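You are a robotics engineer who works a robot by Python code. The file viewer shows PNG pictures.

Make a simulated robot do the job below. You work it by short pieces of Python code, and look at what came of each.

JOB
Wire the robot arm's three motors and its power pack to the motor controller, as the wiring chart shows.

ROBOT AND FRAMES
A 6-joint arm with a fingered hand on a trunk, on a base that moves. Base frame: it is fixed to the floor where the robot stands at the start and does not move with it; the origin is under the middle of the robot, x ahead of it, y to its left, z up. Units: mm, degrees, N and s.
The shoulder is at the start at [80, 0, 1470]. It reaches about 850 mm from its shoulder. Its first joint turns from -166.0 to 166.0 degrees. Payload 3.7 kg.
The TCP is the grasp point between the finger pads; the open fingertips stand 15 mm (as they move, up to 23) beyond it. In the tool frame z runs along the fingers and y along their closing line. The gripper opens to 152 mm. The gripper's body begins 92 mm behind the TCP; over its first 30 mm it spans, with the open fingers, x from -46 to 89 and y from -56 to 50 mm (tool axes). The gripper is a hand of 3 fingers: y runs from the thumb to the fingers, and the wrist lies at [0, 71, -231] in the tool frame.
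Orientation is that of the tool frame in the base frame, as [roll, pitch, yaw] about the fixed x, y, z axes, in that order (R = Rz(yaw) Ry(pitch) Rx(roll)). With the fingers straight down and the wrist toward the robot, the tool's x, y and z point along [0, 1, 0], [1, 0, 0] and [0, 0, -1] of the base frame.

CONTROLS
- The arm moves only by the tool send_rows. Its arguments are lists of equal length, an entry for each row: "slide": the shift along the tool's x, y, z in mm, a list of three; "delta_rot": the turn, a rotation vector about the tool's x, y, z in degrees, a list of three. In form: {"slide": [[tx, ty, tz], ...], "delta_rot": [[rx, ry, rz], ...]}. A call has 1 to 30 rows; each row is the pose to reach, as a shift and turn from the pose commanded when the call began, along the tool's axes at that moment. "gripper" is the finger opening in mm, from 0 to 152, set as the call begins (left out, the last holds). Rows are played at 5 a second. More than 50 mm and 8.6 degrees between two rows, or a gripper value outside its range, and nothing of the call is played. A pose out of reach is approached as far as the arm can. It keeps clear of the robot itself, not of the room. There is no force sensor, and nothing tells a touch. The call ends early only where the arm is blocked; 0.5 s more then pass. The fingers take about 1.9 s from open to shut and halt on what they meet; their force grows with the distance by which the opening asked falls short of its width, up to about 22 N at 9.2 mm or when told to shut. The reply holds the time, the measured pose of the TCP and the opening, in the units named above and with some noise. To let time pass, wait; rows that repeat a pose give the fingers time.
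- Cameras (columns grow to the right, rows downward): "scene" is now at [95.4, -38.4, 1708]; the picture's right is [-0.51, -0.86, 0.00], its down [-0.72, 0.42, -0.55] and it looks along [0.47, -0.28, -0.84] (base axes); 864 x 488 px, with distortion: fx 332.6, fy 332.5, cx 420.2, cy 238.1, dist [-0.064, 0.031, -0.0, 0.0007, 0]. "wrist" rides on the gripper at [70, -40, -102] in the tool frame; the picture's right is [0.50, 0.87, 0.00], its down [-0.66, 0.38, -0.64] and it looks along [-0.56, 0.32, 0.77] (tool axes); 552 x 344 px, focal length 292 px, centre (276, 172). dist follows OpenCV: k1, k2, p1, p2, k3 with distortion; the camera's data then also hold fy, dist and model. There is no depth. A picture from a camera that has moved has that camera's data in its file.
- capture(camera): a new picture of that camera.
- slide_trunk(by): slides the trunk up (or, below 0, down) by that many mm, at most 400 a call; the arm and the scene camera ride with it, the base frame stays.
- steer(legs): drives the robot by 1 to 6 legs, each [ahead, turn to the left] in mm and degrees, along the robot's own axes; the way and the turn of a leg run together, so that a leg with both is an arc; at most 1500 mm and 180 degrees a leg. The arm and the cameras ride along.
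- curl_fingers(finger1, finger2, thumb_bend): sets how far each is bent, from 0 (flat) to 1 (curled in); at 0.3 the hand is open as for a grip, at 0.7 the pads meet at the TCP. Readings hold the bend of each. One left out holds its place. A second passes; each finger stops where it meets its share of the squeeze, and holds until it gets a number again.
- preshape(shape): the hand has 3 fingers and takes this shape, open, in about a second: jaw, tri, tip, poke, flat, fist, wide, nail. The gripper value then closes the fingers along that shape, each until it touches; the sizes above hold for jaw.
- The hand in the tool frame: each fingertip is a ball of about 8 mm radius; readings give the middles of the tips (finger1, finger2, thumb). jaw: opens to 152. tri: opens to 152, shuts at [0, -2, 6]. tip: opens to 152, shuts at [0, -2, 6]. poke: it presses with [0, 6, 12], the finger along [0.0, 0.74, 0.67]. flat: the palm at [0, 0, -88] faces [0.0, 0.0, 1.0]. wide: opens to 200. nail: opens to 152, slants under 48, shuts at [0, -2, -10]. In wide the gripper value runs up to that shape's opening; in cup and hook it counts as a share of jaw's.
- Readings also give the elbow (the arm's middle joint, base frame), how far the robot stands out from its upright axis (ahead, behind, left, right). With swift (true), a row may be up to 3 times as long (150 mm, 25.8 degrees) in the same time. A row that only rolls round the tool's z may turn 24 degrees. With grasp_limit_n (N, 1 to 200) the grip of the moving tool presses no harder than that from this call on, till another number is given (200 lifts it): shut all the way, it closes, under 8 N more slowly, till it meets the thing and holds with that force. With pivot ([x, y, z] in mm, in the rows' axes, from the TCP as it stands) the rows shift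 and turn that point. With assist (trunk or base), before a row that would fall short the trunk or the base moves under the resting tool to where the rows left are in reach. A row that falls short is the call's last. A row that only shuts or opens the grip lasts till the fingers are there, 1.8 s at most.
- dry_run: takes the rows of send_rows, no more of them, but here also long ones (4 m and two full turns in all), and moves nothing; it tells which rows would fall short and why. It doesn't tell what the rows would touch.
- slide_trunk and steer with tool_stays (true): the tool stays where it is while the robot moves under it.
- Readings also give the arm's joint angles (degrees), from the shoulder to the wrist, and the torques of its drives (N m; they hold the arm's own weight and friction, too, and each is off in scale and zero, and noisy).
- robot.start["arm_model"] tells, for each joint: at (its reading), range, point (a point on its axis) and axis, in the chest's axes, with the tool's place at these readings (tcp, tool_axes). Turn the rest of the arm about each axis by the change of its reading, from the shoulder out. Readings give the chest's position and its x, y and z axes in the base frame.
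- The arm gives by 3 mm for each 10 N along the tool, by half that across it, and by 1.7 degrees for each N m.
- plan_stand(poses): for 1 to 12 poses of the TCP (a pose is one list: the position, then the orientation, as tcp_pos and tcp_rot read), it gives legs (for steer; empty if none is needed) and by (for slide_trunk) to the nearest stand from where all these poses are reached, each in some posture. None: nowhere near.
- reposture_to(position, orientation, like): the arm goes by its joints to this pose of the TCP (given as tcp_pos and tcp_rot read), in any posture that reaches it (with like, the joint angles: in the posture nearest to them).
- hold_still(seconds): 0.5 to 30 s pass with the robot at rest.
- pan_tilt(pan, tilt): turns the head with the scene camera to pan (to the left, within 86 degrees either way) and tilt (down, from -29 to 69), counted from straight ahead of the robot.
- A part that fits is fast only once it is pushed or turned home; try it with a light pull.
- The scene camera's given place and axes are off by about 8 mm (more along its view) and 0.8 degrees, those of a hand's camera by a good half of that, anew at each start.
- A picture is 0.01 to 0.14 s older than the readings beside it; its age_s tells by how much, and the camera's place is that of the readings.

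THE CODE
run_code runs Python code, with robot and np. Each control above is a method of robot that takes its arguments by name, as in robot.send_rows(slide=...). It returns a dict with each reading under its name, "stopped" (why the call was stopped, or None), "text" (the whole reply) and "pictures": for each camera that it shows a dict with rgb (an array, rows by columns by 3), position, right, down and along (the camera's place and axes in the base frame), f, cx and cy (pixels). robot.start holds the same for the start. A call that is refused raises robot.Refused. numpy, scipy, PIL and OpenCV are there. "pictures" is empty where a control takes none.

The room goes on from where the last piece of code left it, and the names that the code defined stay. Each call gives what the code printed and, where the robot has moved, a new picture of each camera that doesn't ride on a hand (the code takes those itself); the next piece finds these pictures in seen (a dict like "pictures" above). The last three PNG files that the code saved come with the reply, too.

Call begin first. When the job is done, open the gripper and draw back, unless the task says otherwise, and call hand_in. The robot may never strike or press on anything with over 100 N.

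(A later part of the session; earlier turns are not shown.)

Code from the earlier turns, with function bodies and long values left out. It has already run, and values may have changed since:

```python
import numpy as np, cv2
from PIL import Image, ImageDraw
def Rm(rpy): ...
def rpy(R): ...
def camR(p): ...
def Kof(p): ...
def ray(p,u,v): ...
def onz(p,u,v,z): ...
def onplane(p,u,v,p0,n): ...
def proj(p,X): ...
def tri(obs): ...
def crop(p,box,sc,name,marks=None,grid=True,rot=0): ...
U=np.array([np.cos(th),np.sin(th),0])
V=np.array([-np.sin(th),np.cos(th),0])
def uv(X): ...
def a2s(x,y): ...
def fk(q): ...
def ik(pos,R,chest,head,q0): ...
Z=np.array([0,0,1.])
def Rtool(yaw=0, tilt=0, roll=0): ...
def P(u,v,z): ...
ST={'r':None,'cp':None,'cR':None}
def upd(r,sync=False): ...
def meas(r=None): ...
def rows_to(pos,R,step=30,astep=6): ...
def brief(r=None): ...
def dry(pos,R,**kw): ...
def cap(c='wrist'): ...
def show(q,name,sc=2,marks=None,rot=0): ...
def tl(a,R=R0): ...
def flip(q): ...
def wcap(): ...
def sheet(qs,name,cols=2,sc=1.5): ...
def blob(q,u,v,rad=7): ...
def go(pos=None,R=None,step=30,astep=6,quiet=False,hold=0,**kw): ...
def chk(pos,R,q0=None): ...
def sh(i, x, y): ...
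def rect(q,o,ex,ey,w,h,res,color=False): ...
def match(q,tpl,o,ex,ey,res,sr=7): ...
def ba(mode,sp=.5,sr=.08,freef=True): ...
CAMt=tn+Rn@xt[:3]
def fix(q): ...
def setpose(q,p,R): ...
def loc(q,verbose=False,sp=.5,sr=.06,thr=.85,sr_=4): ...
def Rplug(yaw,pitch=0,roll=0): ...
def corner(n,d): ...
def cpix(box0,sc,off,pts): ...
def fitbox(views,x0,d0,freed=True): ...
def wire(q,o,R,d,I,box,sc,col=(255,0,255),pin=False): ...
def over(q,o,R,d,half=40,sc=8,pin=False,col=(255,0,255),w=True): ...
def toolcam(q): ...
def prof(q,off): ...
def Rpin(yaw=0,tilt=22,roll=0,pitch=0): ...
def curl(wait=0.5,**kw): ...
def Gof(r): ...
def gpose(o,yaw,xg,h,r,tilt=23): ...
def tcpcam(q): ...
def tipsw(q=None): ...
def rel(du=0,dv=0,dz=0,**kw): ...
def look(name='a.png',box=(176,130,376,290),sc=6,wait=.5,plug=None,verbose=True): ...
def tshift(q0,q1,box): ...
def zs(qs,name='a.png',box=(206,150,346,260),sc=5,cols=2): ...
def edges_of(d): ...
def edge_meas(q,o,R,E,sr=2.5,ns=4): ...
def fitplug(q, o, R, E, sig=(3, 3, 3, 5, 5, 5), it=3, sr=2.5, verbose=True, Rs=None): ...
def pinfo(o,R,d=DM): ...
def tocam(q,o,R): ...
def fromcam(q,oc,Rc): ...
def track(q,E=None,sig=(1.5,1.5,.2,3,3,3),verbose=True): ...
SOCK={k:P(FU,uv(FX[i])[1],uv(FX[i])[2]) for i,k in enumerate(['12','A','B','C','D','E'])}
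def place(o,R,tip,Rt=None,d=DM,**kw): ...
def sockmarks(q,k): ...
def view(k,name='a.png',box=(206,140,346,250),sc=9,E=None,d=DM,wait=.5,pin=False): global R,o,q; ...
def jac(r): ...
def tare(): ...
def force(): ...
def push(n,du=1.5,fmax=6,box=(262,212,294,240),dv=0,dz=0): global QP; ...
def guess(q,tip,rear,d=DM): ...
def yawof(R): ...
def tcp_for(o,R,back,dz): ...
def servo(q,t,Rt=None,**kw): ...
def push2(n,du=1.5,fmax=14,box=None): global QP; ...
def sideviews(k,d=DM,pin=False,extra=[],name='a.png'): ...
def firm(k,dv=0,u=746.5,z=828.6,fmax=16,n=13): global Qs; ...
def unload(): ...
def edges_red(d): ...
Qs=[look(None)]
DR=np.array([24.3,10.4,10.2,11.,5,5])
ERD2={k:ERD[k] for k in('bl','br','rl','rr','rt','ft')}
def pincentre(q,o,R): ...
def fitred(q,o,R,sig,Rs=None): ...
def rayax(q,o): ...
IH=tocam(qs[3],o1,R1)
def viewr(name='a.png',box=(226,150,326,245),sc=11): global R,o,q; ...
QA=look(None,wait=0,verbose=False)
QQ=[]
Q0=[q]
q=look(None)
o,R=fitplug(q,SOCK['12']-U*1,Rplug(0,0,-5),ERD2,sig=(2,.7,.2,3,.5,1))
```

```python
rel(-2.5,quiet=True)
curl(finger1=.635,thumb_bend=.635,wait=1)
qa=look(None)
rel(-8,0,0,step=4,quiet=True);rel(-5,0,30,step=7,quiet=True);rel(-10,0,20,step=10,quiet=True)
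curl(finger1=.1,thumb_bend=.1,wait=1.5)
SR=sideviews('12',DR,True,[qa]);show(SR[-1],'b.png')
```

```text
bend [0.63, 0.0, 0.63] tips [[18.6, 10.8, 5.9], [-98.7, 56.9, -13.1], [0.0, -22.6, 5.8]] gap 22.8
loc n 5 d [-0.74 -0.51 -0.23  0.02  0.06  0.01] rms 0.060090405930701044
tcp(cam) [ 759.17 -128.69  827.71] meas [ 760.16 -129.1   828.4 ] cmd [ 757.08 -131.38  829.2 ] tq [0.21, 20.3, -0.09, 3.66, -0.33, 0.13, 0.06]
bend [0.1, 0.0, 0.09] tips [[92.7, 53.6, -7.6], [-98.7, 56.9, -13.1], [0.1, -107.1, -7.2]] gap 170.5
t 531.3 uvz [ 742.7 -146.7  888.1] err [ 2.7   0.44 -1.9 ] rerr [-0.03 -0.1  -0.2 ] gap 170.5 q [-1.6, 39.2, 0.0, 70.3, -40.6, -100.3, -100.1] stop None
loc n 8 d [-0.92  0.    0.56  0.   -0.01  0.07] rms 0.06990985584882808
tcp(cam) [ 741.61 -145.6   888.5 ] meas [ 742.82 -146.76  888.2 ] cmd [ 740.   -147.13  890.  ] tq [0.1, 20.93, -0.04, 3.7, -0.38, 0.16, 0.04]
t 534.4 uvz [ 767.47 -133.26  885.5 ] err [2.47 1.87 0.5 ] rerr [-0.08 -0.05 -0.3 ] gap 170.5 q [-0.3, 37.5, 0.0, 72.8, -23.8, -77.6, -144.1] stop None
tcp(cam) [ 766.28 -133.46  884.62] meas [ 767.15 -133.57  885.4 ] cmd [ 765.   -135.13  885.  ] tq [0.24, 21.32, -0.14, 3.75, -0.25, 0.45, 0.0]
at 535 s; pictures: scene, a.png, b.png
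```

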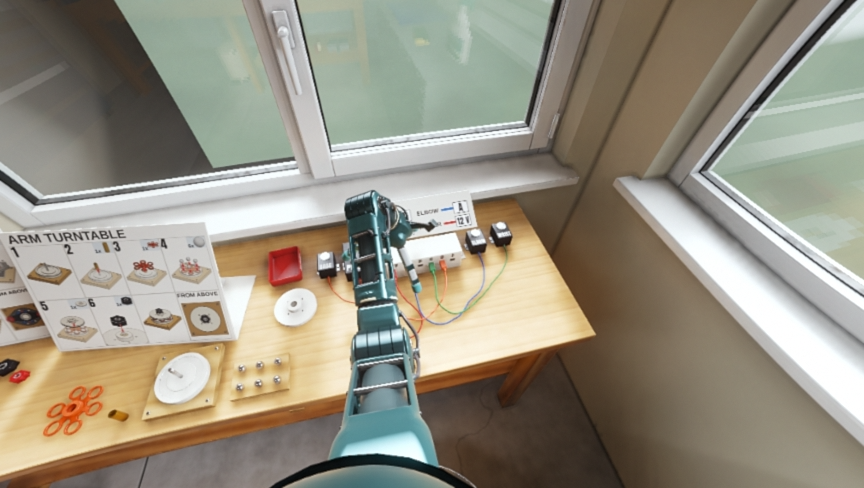

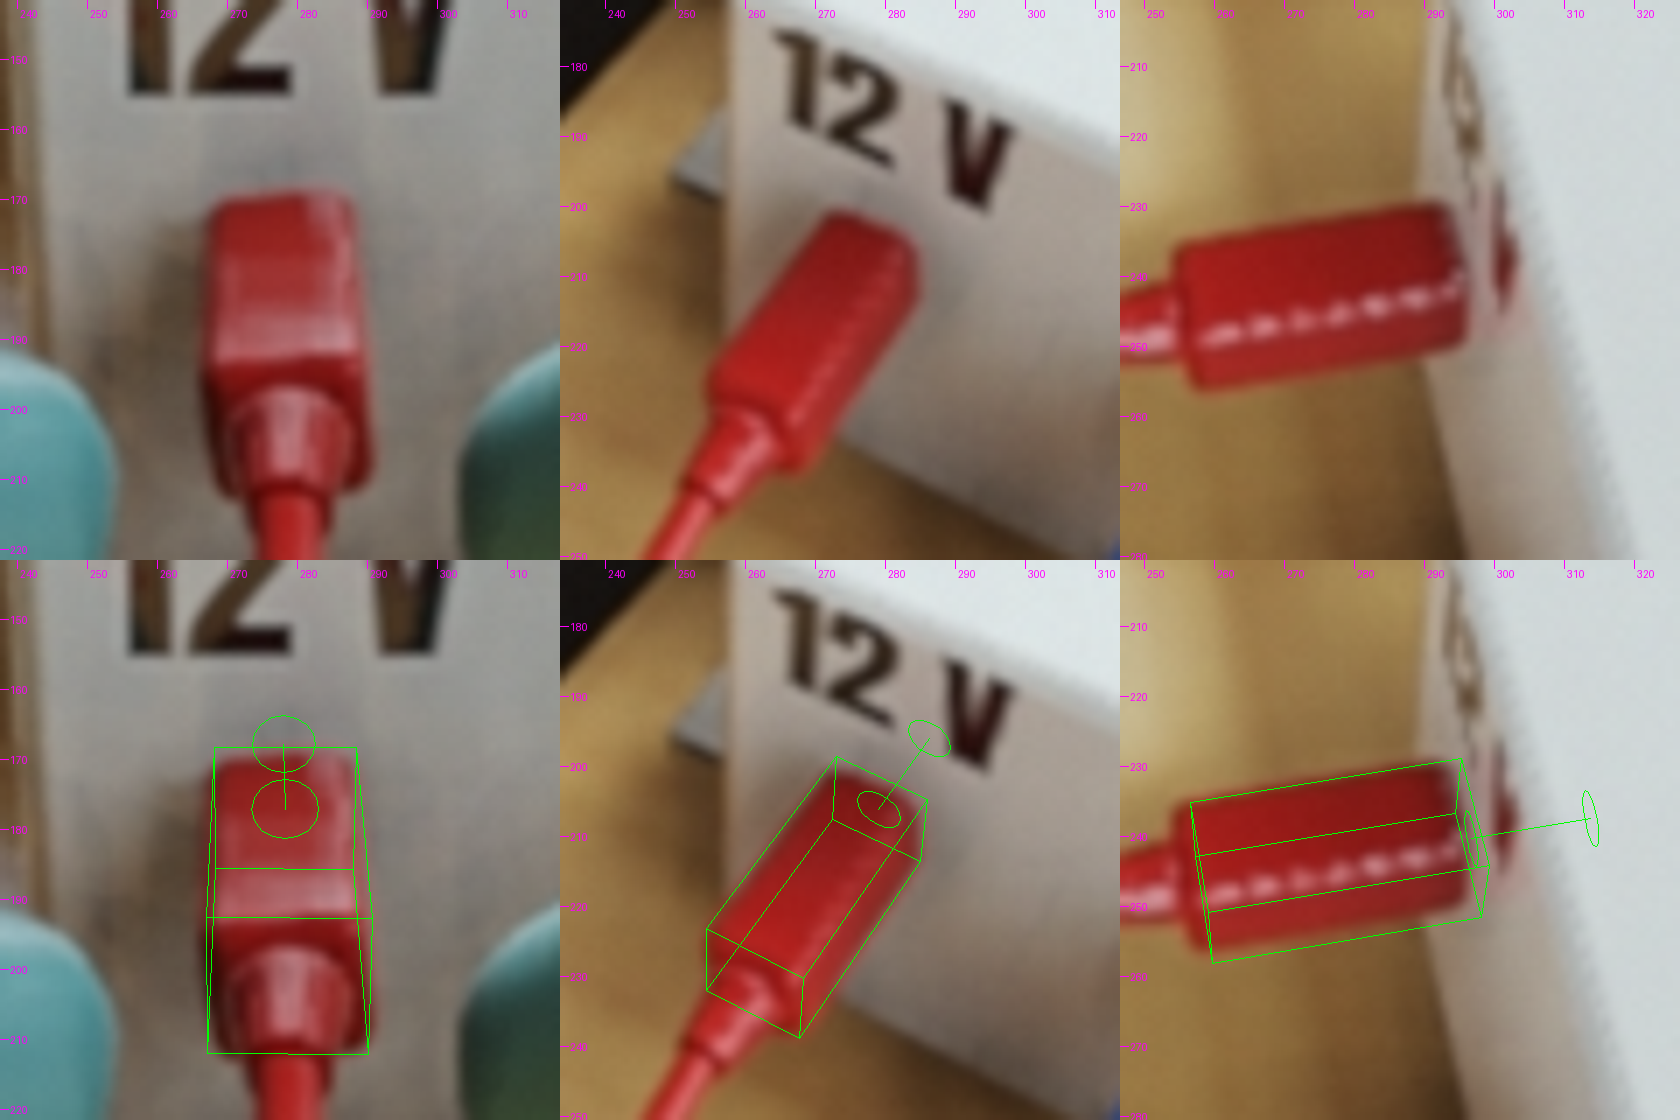

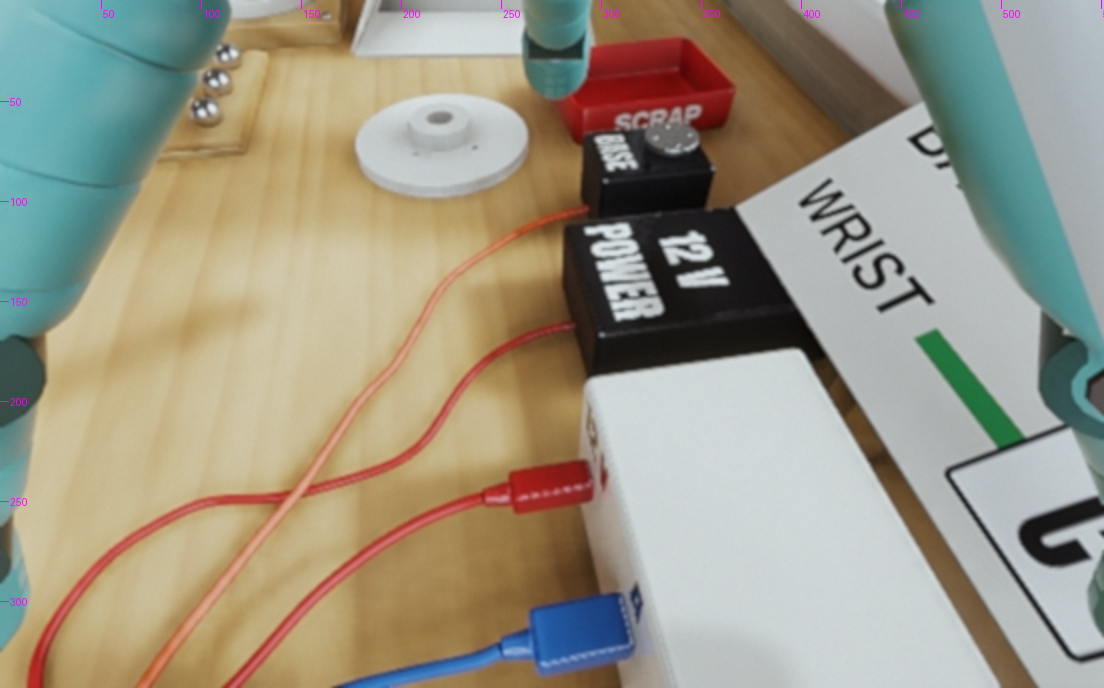

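```python
def edgeview(v,z=880,uc=779.5,yaw=60):
    Rr=Rtool(yaw,0);off=uv(Rr@CAMt);pos=P(uc-off[0],v,z);qq,e,m=chk(pos,Rr)
    if m<1 or e>1: print('skip',qq,e,m);return None
    go(pos,Rr,hold=2,quiet=True);t=look(None);print('cam',uv(t['position']));return t
E1=edgeview(-125,880,778);E2=edgeview(-175,880,778)
def strip(t,ks):
    return np.hstack([np.clip(rect(t,SOCK[k]-U*12+Z*2,U,-V,50,30,.1,True)[0],0,255).astype(np.uint8) for k in ks])
im=np.vstack([strip(E1,['12','A']),strip(E2,['12','A'])]);im[::6,[370,870]]=[0,255,0];im[::6,[125,625]]=[0,255,0]
Image.fromarray(im).resize((1600,960),Image.BICUBIC).save('a.png');show(E2,'b.png')
```

```text
tcp(cam) [ 780.11 -123.91  878.99] meas [ 780.91 -122.42  880.1 ] cmd [ 778.58 -125.    880.  ] tq [0.09, 21.62, -0.07, 4.08, -0.19, 0.51, 0.03]
cam [ 779.43 -203.08  980.71]
tcp(cam) [ 779.83 -174.45  878.97] meas [ 780.78 -174.58  879.1 ] cmd [ 778.58 -175.    880.  ] tq [0.33, 21.99, -0.11, 3.98, -0.18, 0.52, 0.0]
cam [ 779.1  -253.53  980.76]
at 538 s; pictures: scene, a.png, b.png
```

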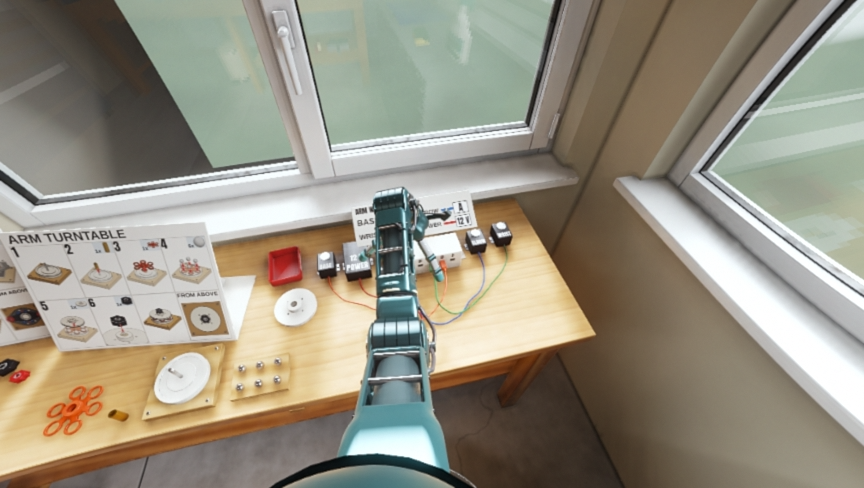

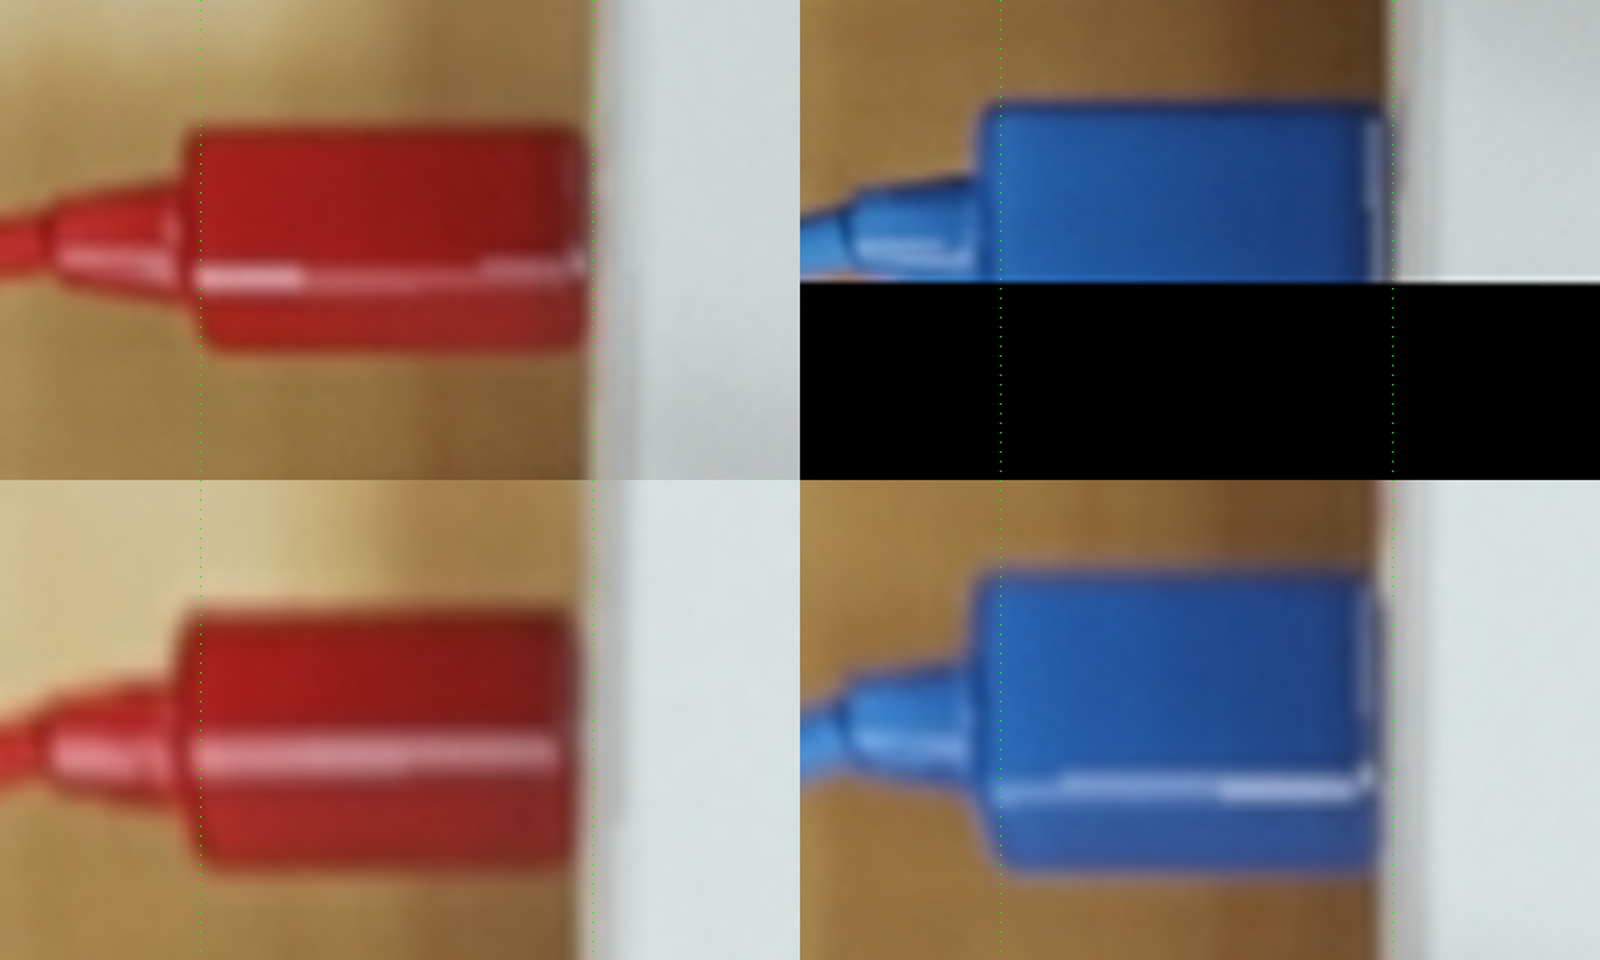

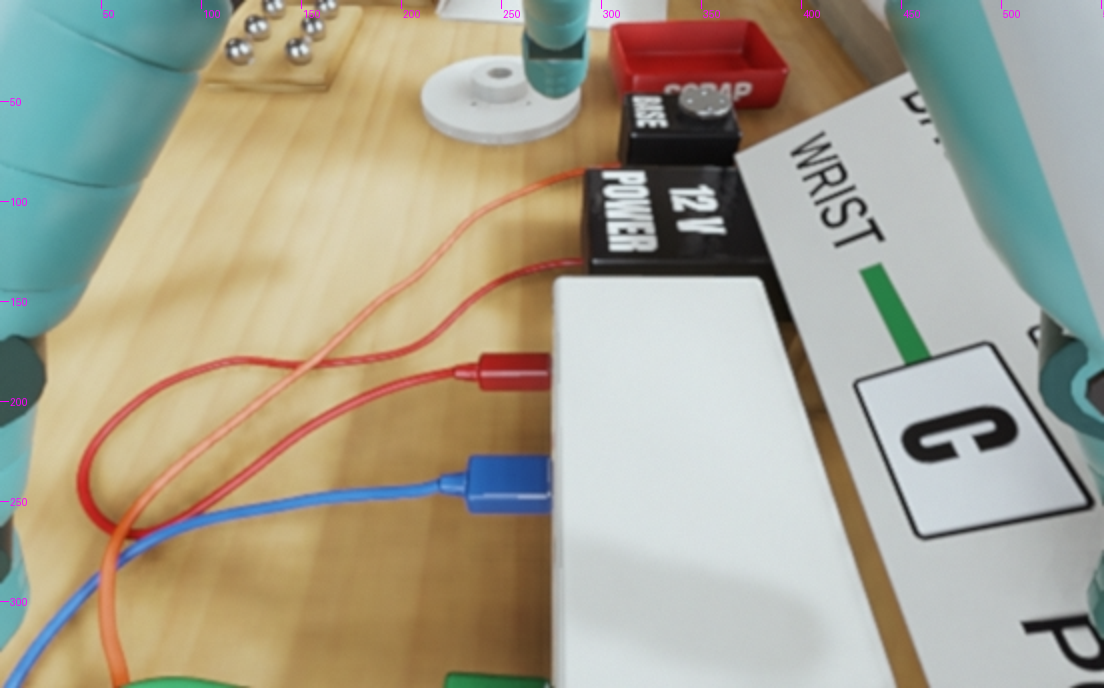

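```python
E3=edgeview(-255,880,777,yaw=58)
im=np.vstack([strip(E3,['12','A']),strip(E3,['C','D'])]);im[::6,[370,870]]=[0,255,0];im[::6,[125,625]]=[0,255,0]
Image.fromarray(im).resize((1600,960),Image.BICUBIC).save('a.png');show(E3,'b.png')
```

```text
loc n 3 d [-0.26 -0.14 -0.02  0.03 -0.   -0.01] rms 0.06826894675355746
tcp(cam) [ 782.64 -253.32  879.26] meas [ 784.49 -252.95  879.5 ] cmd [ 780.35 -255.    880.  ] tq [0.3, 23.11, -0.08, 4.06, -0.14, 0.52, -0.01]
cam [ 778.62 -332.47  980.91]
at 540 s; pictures: scene, a.png, b.png
```

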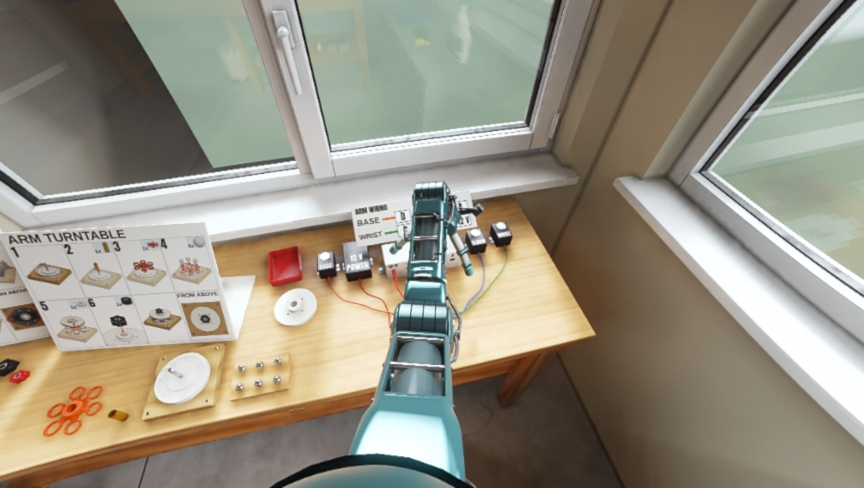

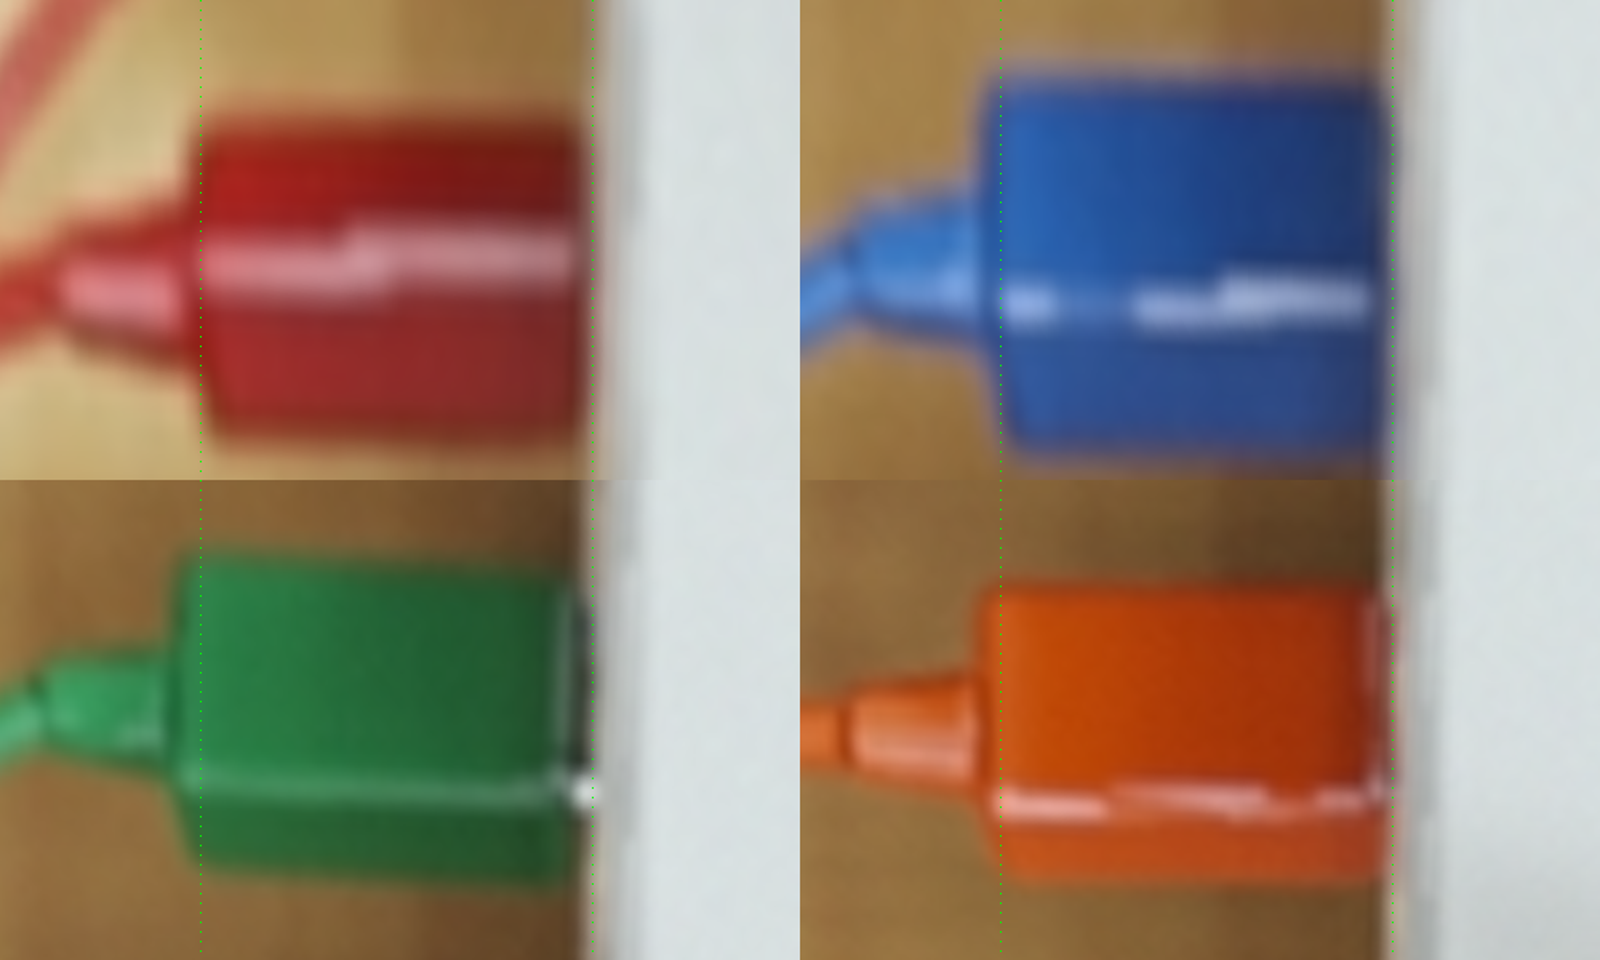

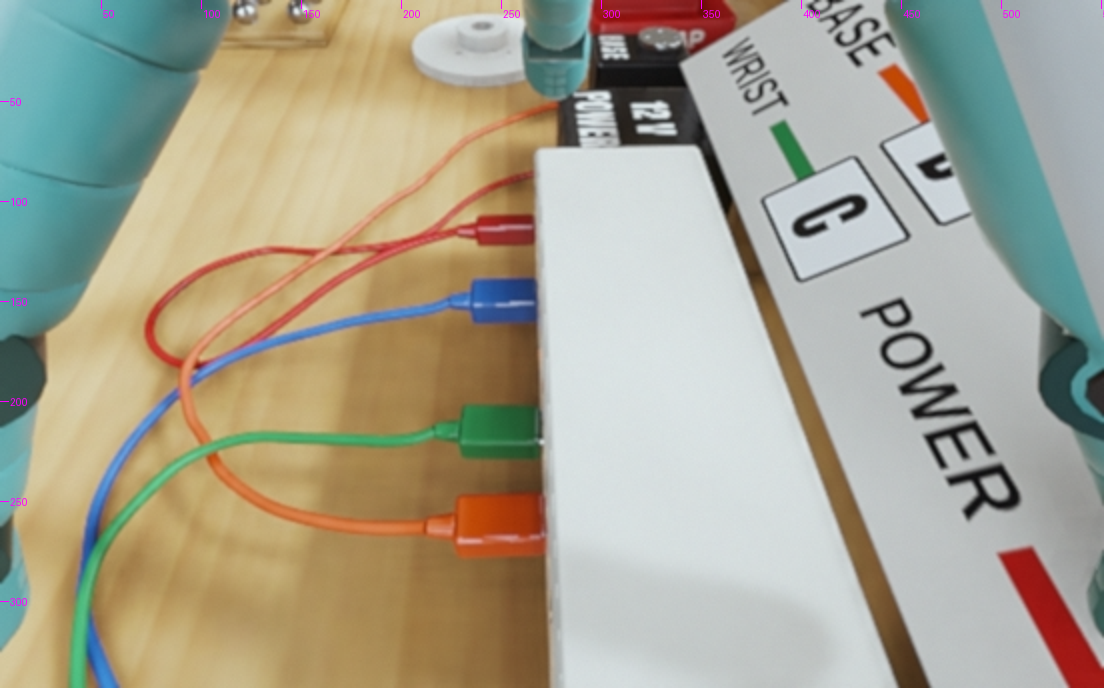

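```python
go(P(735,-235,880),Rtool(10,10),quiet=True)
go(P(738,-234,862),Rpin(0,23),quiet=True)
curl(finger1=.6,thumb_bend=.6,wait=1.5);curl(finger1=.652,thumb_bend=.652)
q=look(None);servo(q,P(744,uv(SOCK['C'])[1]+.9,842),Rpin(0,23),step=5,astep=1.5)
Qa=[look(None)]
firm('C',.4,u=745.5,fmax=13,n=10)
zs(Qa+Qs,cols=3,sc=4,box=(206,135,346,255))
```

```text
bend [0.6, 0.0, 0.6] tips [[23.4, 14.1, 6.9], [-98.7, 56.9, -13.1], [0.5, -38.1, 10.8]] gap 42.6
bend [0.65, 0.0, 0.64] tips [[16.0, 9.0, 7.3], [-98.7, 56.9, -13.1], [0.2, -18.2, 5.9]] gap 16.6
loc n 5 d [-0.32  0.44 -0.19  0.02  0.02  0.01] rms 0.05457725161779003
tcp(cam) [ 740.41 -231.52  860.2 ] meas [ 741.16 -232.61  860.8 ] cmd [ 738. -234.  862.] tq [0.15, 20.03, -0.19, 3.72, -0.31, 0.3, 0.07]
t 549.5 uvz [ 743.54 -233.56  842.5 ] err [ 1.96  0.99 -1.3 ] rerr [-0.32 -0.09 -0.32] gap 16.6 q [9.9, 33.3, 0.0, 70.5, -33.0, -94.3, -71.2] stop None
loc n 6 d [ 0.34 -0.13  0.46 -0.01  0.02  0.02] rms 0.05603404978576815
tcp(cam) [ 744.13 -231.69  841.96] meas [ 743.57 -233.66  842.3 ] cmd [ 741.59 -234.55  843.8 ] tq [0.35, 19.86, -0.08, 3.75, -0.33, 0.24, 0.06]
loc n 6 d [ 0.31 -0.15  0.4  -0.01  0.02  0.02] rms 0.04933687202401351
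tcp(cam) [ 744.09 -231.68  842.  ] meas [ 743.57 -233.66  842.4 ] cmd [ 741.59 -234.55  843.8 ] tq [0.29, 20.24, -0.13, 3.7, -0.31, 0.24, 0.09]
t 551.3 uvz [ 744.72 -234.35  828.3 ] err [ 1.72  0.78 -2.09] rerr [ 0.15 -0.17 -0.47] gap 16.6 q [10.2, 33.1, 0.0, 67.7, -32.4, -91.8, -69.7] stop None
loc n 8 d [0.13 0.42 0.2  0.01 0.05 0.02] rms 0.07820284994380323
tcp(cam) [ 744.42 -231.58  828.02] meas [ 744.66 -234.16  828.4 ] cmd [ 743.   -235.13  830.39] tq [0.34, 20.01, -0.19, 3.69, -0.31, 0.21, 0.06]
bend [0.69, 0.0, 0.69] tips [[8.3, 5.3, 5.6], [-98.7, 56.9, -13.1], [-0.1, -9.7, 5.6]] gap 2.5
loc n 6 d [0.17 0.42 0.18 0.   0.05 0.04] rms 0.0479112755458038
tcp(cam) [ 743.96 -231.8   828.29] meas [ 744.21 -234.4   828.7 ] cmd [ 743.   -235.13  830.39] tq [-0.02, 22.08, 0.07, 4.19, -0.21, 0.82, 0.3]
[ 2.69 -0.16  0.73]
cmd [ 744.5  -235.13  830.39] tcp [ 744.21 -231.88  828.23] F [ 4.42 -0.14  0.8 ] tips [8.3, 5.3, 5.6] [-0.1, -9.7, 5.6]
cmd [ 746.   -235.13  830.39] tcp [ 744.83 -231.77  828.75] F [ 5.48 -0.23  0.94] tips [8.3, 4.7, 6.1] [-0.1, -9.7, 5.6]
cmd [ 747.5  -235.13  830.39] tcp [ 747.09 -231.87  829.1 ] F [ 4.55 -0.1   0.81] tips [9.2, 5.7, 6.9] [-0.1, -9.7, 5.6]
cmd [ 749.   -235.13  830.39] tcp [ 749.29 -231.83  830.  ] F [ 3.85 -0.5  -0.17] tips [8.5, 5.2, 6.3] [0.6, -11.5, 6.6]
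cmd [ 750.5  -235.13  830.39] tcp [ 749.5  -231.93  829.3 ] F [ 5.   -0.14 -0.5 ] tips [10.1, 6.1, 7.0] [-0.4, -11.4, 6.9]
cmd [ 752.   -235.13  830.39] tcp [ 750.21 -231.87  828.9 ] F [ 6.72 -0.4  -0.18] tips [9.7, 4.5, 5.9] [-0.2, -10.9, 5.7]
cmd [ 753.5  -235.13  830.39] tcp [ 750.67 -232.3   829.  ] F [ 9.18 -0.49  0.58] tips [10.1, 5.6, 6.1] [-0.2, -10.9, 5.7]
cmd [ 755.   -235.13  830.39] tcp [ 750.66 -232.81  829.4 ] F [12.57 -1.59 -0.67] tips [10.1, 5.3, 7.3] [0.7, -11.0, 6.8]
cmd [ 756.5  -235.13  830.39] tcp [ 752.14 -233.5   829.3 ] F [13.12 -0.32  0.2 ] tips [11.3, 6.5, 5.7] [-0.4, -12.5, 6.9]
at 565 s; pictures: scene, a.png
```

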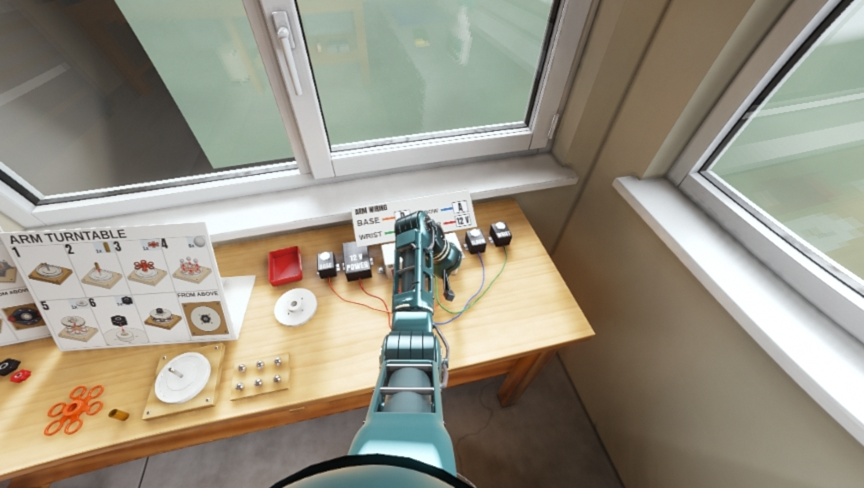

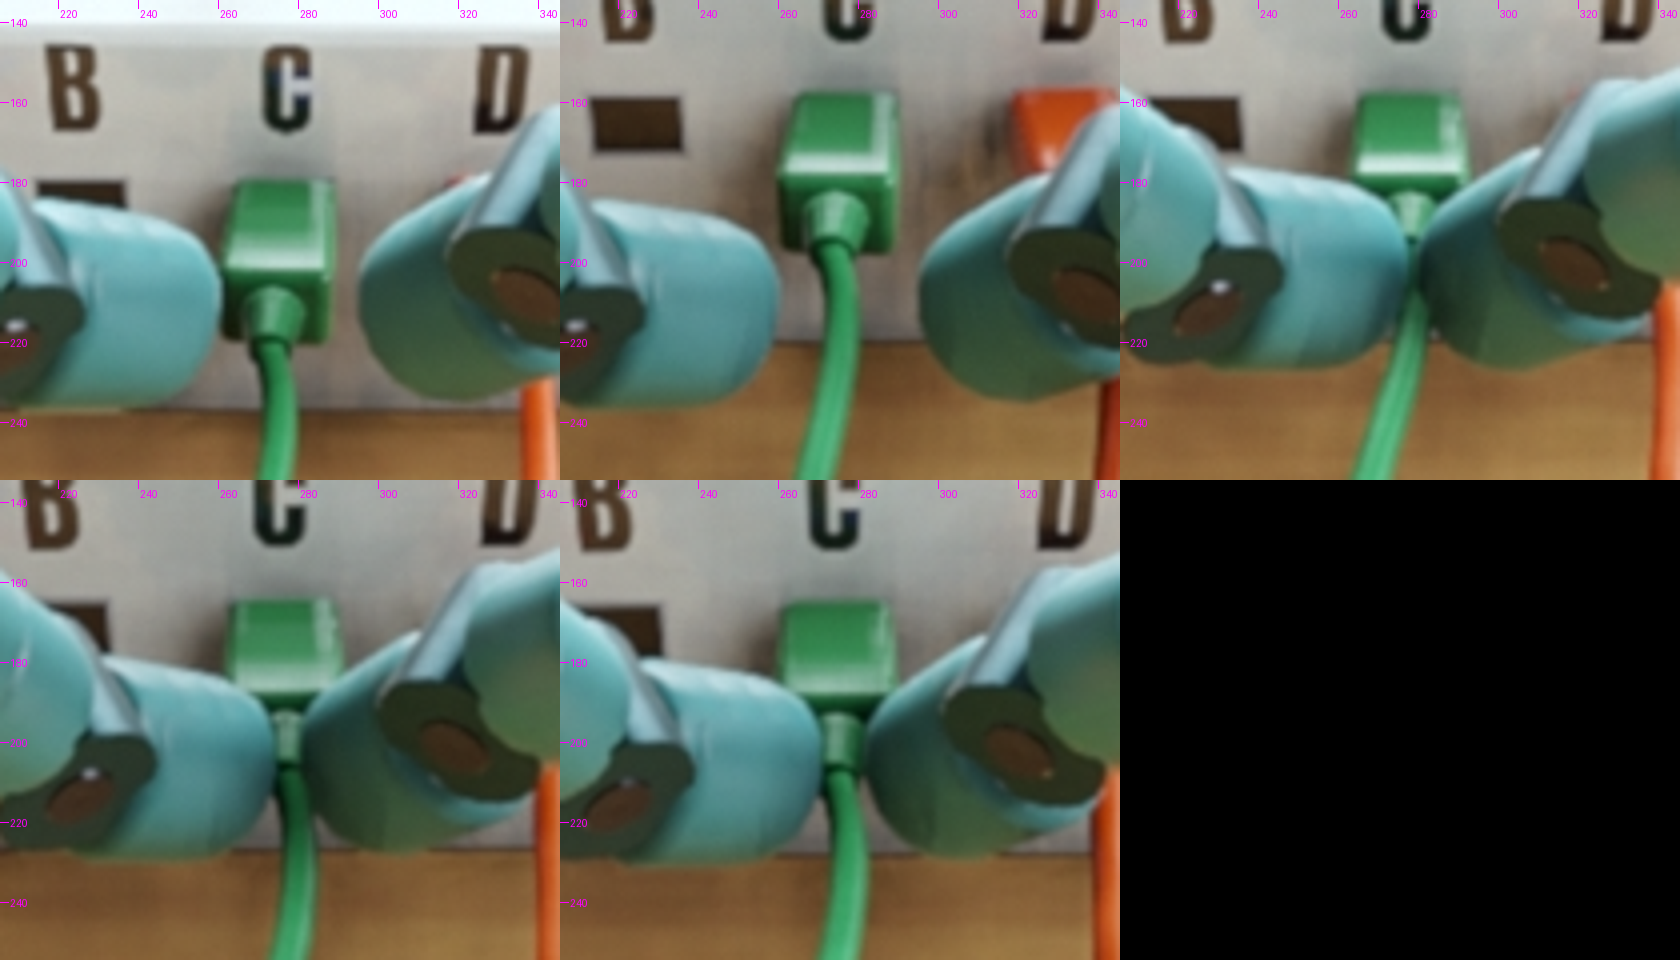

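```python
for i in range(10):
    F=force()
    if F[0]<4: break
    rel(-max(1.2,min(4,(F[0]-3)*.6)),quiet=True);look(None,verbose=False);print(force(),uv(ST['cp']))
curl(finger1=.65,thumb_bend=.65,wait=1)
rel(-6,0,0,step=3,quiet=True);rel(0,0,30,step=6,quiet=True);rel(-5,0,22,step=10,quiet=True)
curl(finger1=.1,thumb_bend=.1,wait=1.5)
go(P(750,-245,885),Rtool(15,5),quiet=True)
E3=edgeview(-255,880,777,yaw=58)
im=np.vstack([strip(E3,['12','A']),strip(E3,['C','D'])]);im[::6,[370,870]]=[0,255,0];im[::6,[125,625]]=[0,255,0]
Image.fromarray(im).resize((1600,960),Image.BICUBIC).save('a.png');show(E3,'b.png')
```

```text
[ 8.66  0.12 -0.46] [ 752.5  -235.13  830.39]
[ 4.76  0.14 -0.08] [ 749.1  -235.13  830.39]
[1.71 0.3  0.71] [ 747.9  -235.13  830.39]
bend [0.65, 0.0, 0.65] tips [[15.9, 8.6, 5.9], [-98.7, 56.9, -13.1], [0.2, -18.2, 5.7]] gap 16.6
bend [0.1, 0.0, 0.0] tips [[92.7, 54.2, -6.7], [-98.7, 56.9, -13.1], [0.5, -106.3, -6.8]] gap 170.6
loc n 2 d [ 0.08 -0.26  0.78  0.02 -0.03  0.03] rms 0.06983761611890213
tcp(cam) [ 782.15 -254.16  879.14] meas [ 783.1  -252.85  878.5 ] cmd [ 780.35 -255.    880.  ] tq [0.21, 22.92, -0.12, 3.95, -0.12, 0.56, 0.04]
cam [ 777.67 -333.32  980.78]
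at 580 s; pictures: scene, a.png, b.png
```

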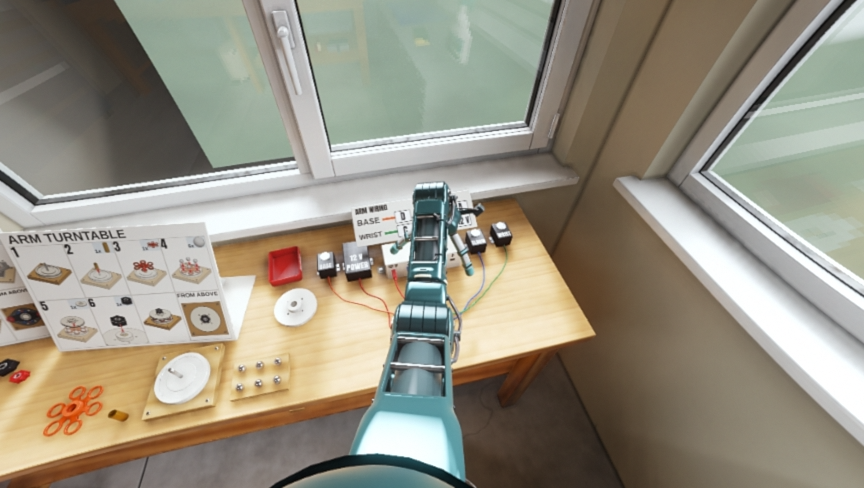

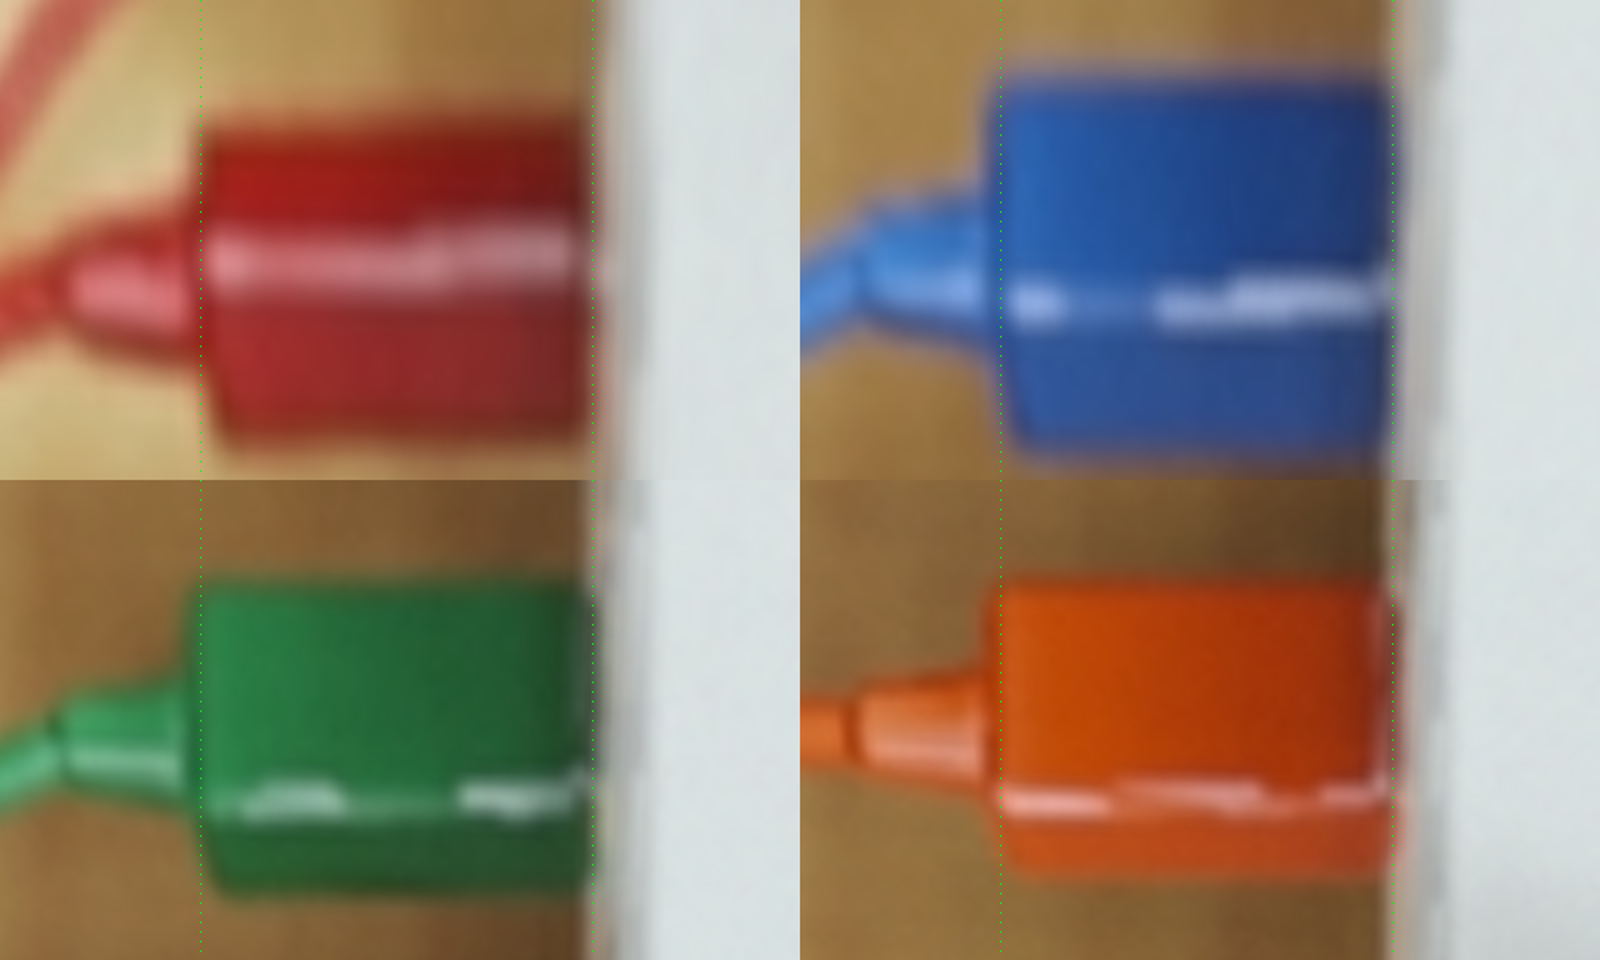

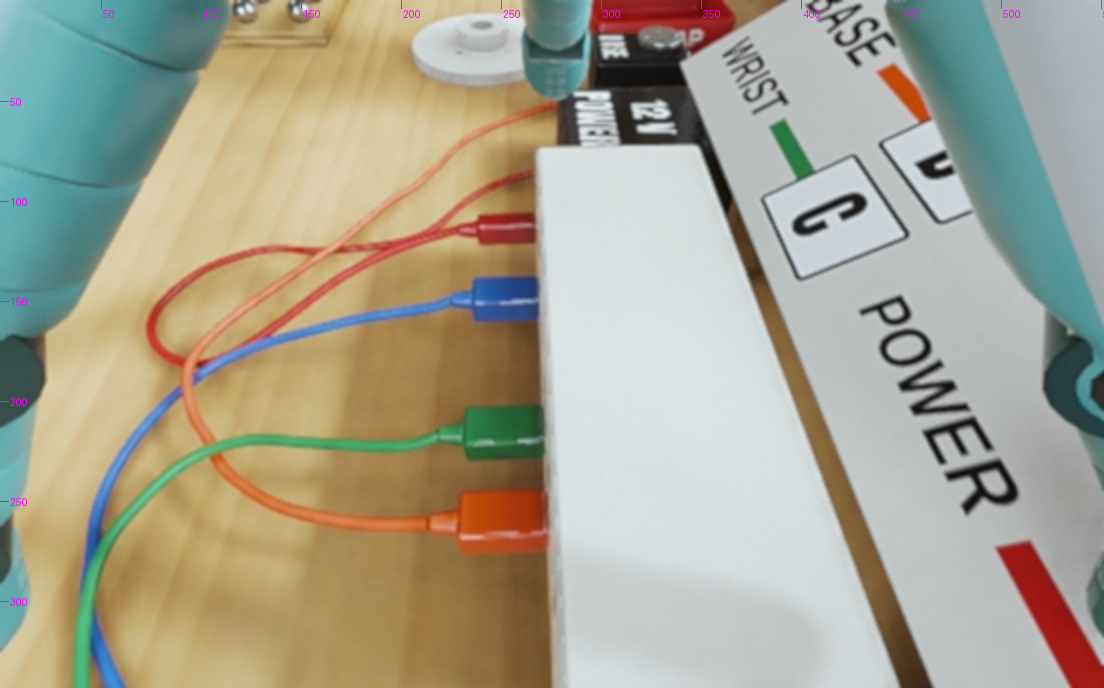

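```python
ST['r']=robot.hold_still(seconds=20);E4=look(None)
for k in('12','A','C','D'):
    c=proj(E3,SOCK[k]-U*24)[0].astype(int);print(k,tshift(E3,E4,(c[0]-8,c[1]-12,c[0]+8,c[1]+12)))
go(P(720,-250,915),Rtool(20,10),quiet=True)
for pos,Rr in [(P(640,-250,930),Rtool(-5,25))]:
    print(chk(pos,Rr));go(pos,Rr,hold=2)
ST['r']=robot.preshape(shape='wide')
F1=look(None);show(F1,'a.png',2.5)
pos,Rr=P(560,-400,960),Rtool(5,35);print(chk(pos,Rr))
if chk(pos,Rr)[2]>2: go(pos,Rr,hold=2,gripper=200)
sc=robot.capture(camera='scene')['pictures']['scene'];crop(sc,(200,170,620,400),3.5,'b.png',grid=False)
```

```text
loc n 2 d [ 0.06 -0.29  0.7   0.03 -0.03  0.03] rms 0.06805788874449163
tcp(cam) [ 782.18 -254.13  879.07] meas [ 783.17 -252.72  878.5 ] cmd [ 780.35 -255.    880.  ] tq [0.22, 23.48, -0.12, 3.98, -0.13, 0.56, -0.01]
12 (array([-0.05, -0.01], dtype=float32), 1.0)
A (array([ 0.  , -0.01], dtype=float32), 1.0)
C (array([0.02, 0.03], dtype=float32), 1.0)
D (array([-0.  , -0.02], dtype=float32), 1.0)
(array([  15.05,   16.27,    0.  ,  116.07,  -33.89,  -97.32, -109.11]), np.float64(2.5148828340454845e-11), np.float64(17.68064898348497))
t 604.2 uvz [ 643.42 -248.96  927.3 ] err [ 3.42  1.04 -2.7 ] rerr [ 0.06 -0.35 -0.42] gap 170.6 q [14.8, 16.1, 0.0, 115.7, -34.0, -96.9, -108.1] stop None
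loc n 16 d [-0.45 -0.38  0.5   0.02 -0.01 -0.02] rms 0.037553673580274165
tcp(cam) [ 642.3  -247.99  927.72] meas [ 643.33 -248.67  927.5 ] cmd [ 640. -250.  930.] tq [0.36, 13.99, -0.02, 3.33, -0.27, 0.6, 0.06]
(array([  50.92,   16.83,    0.  ,  117.82,    2.57,  -83.57, -134.9 ]), np.float64(2.4985673476572646e-13), np.float64(29.17855214524714))
t 607.4 uvz [ 560.4  -398.85  957.  ] err [ 0.4   1.15 -3.  ] rerr [-0.04 -0.2  -0.1 ] gap 199.9 q [50.8, 16.4, 0.0, 117.8, 2.4, -82.9, -134.6] stop None
at 607 s; pictures: scene, a.png, b.png
```

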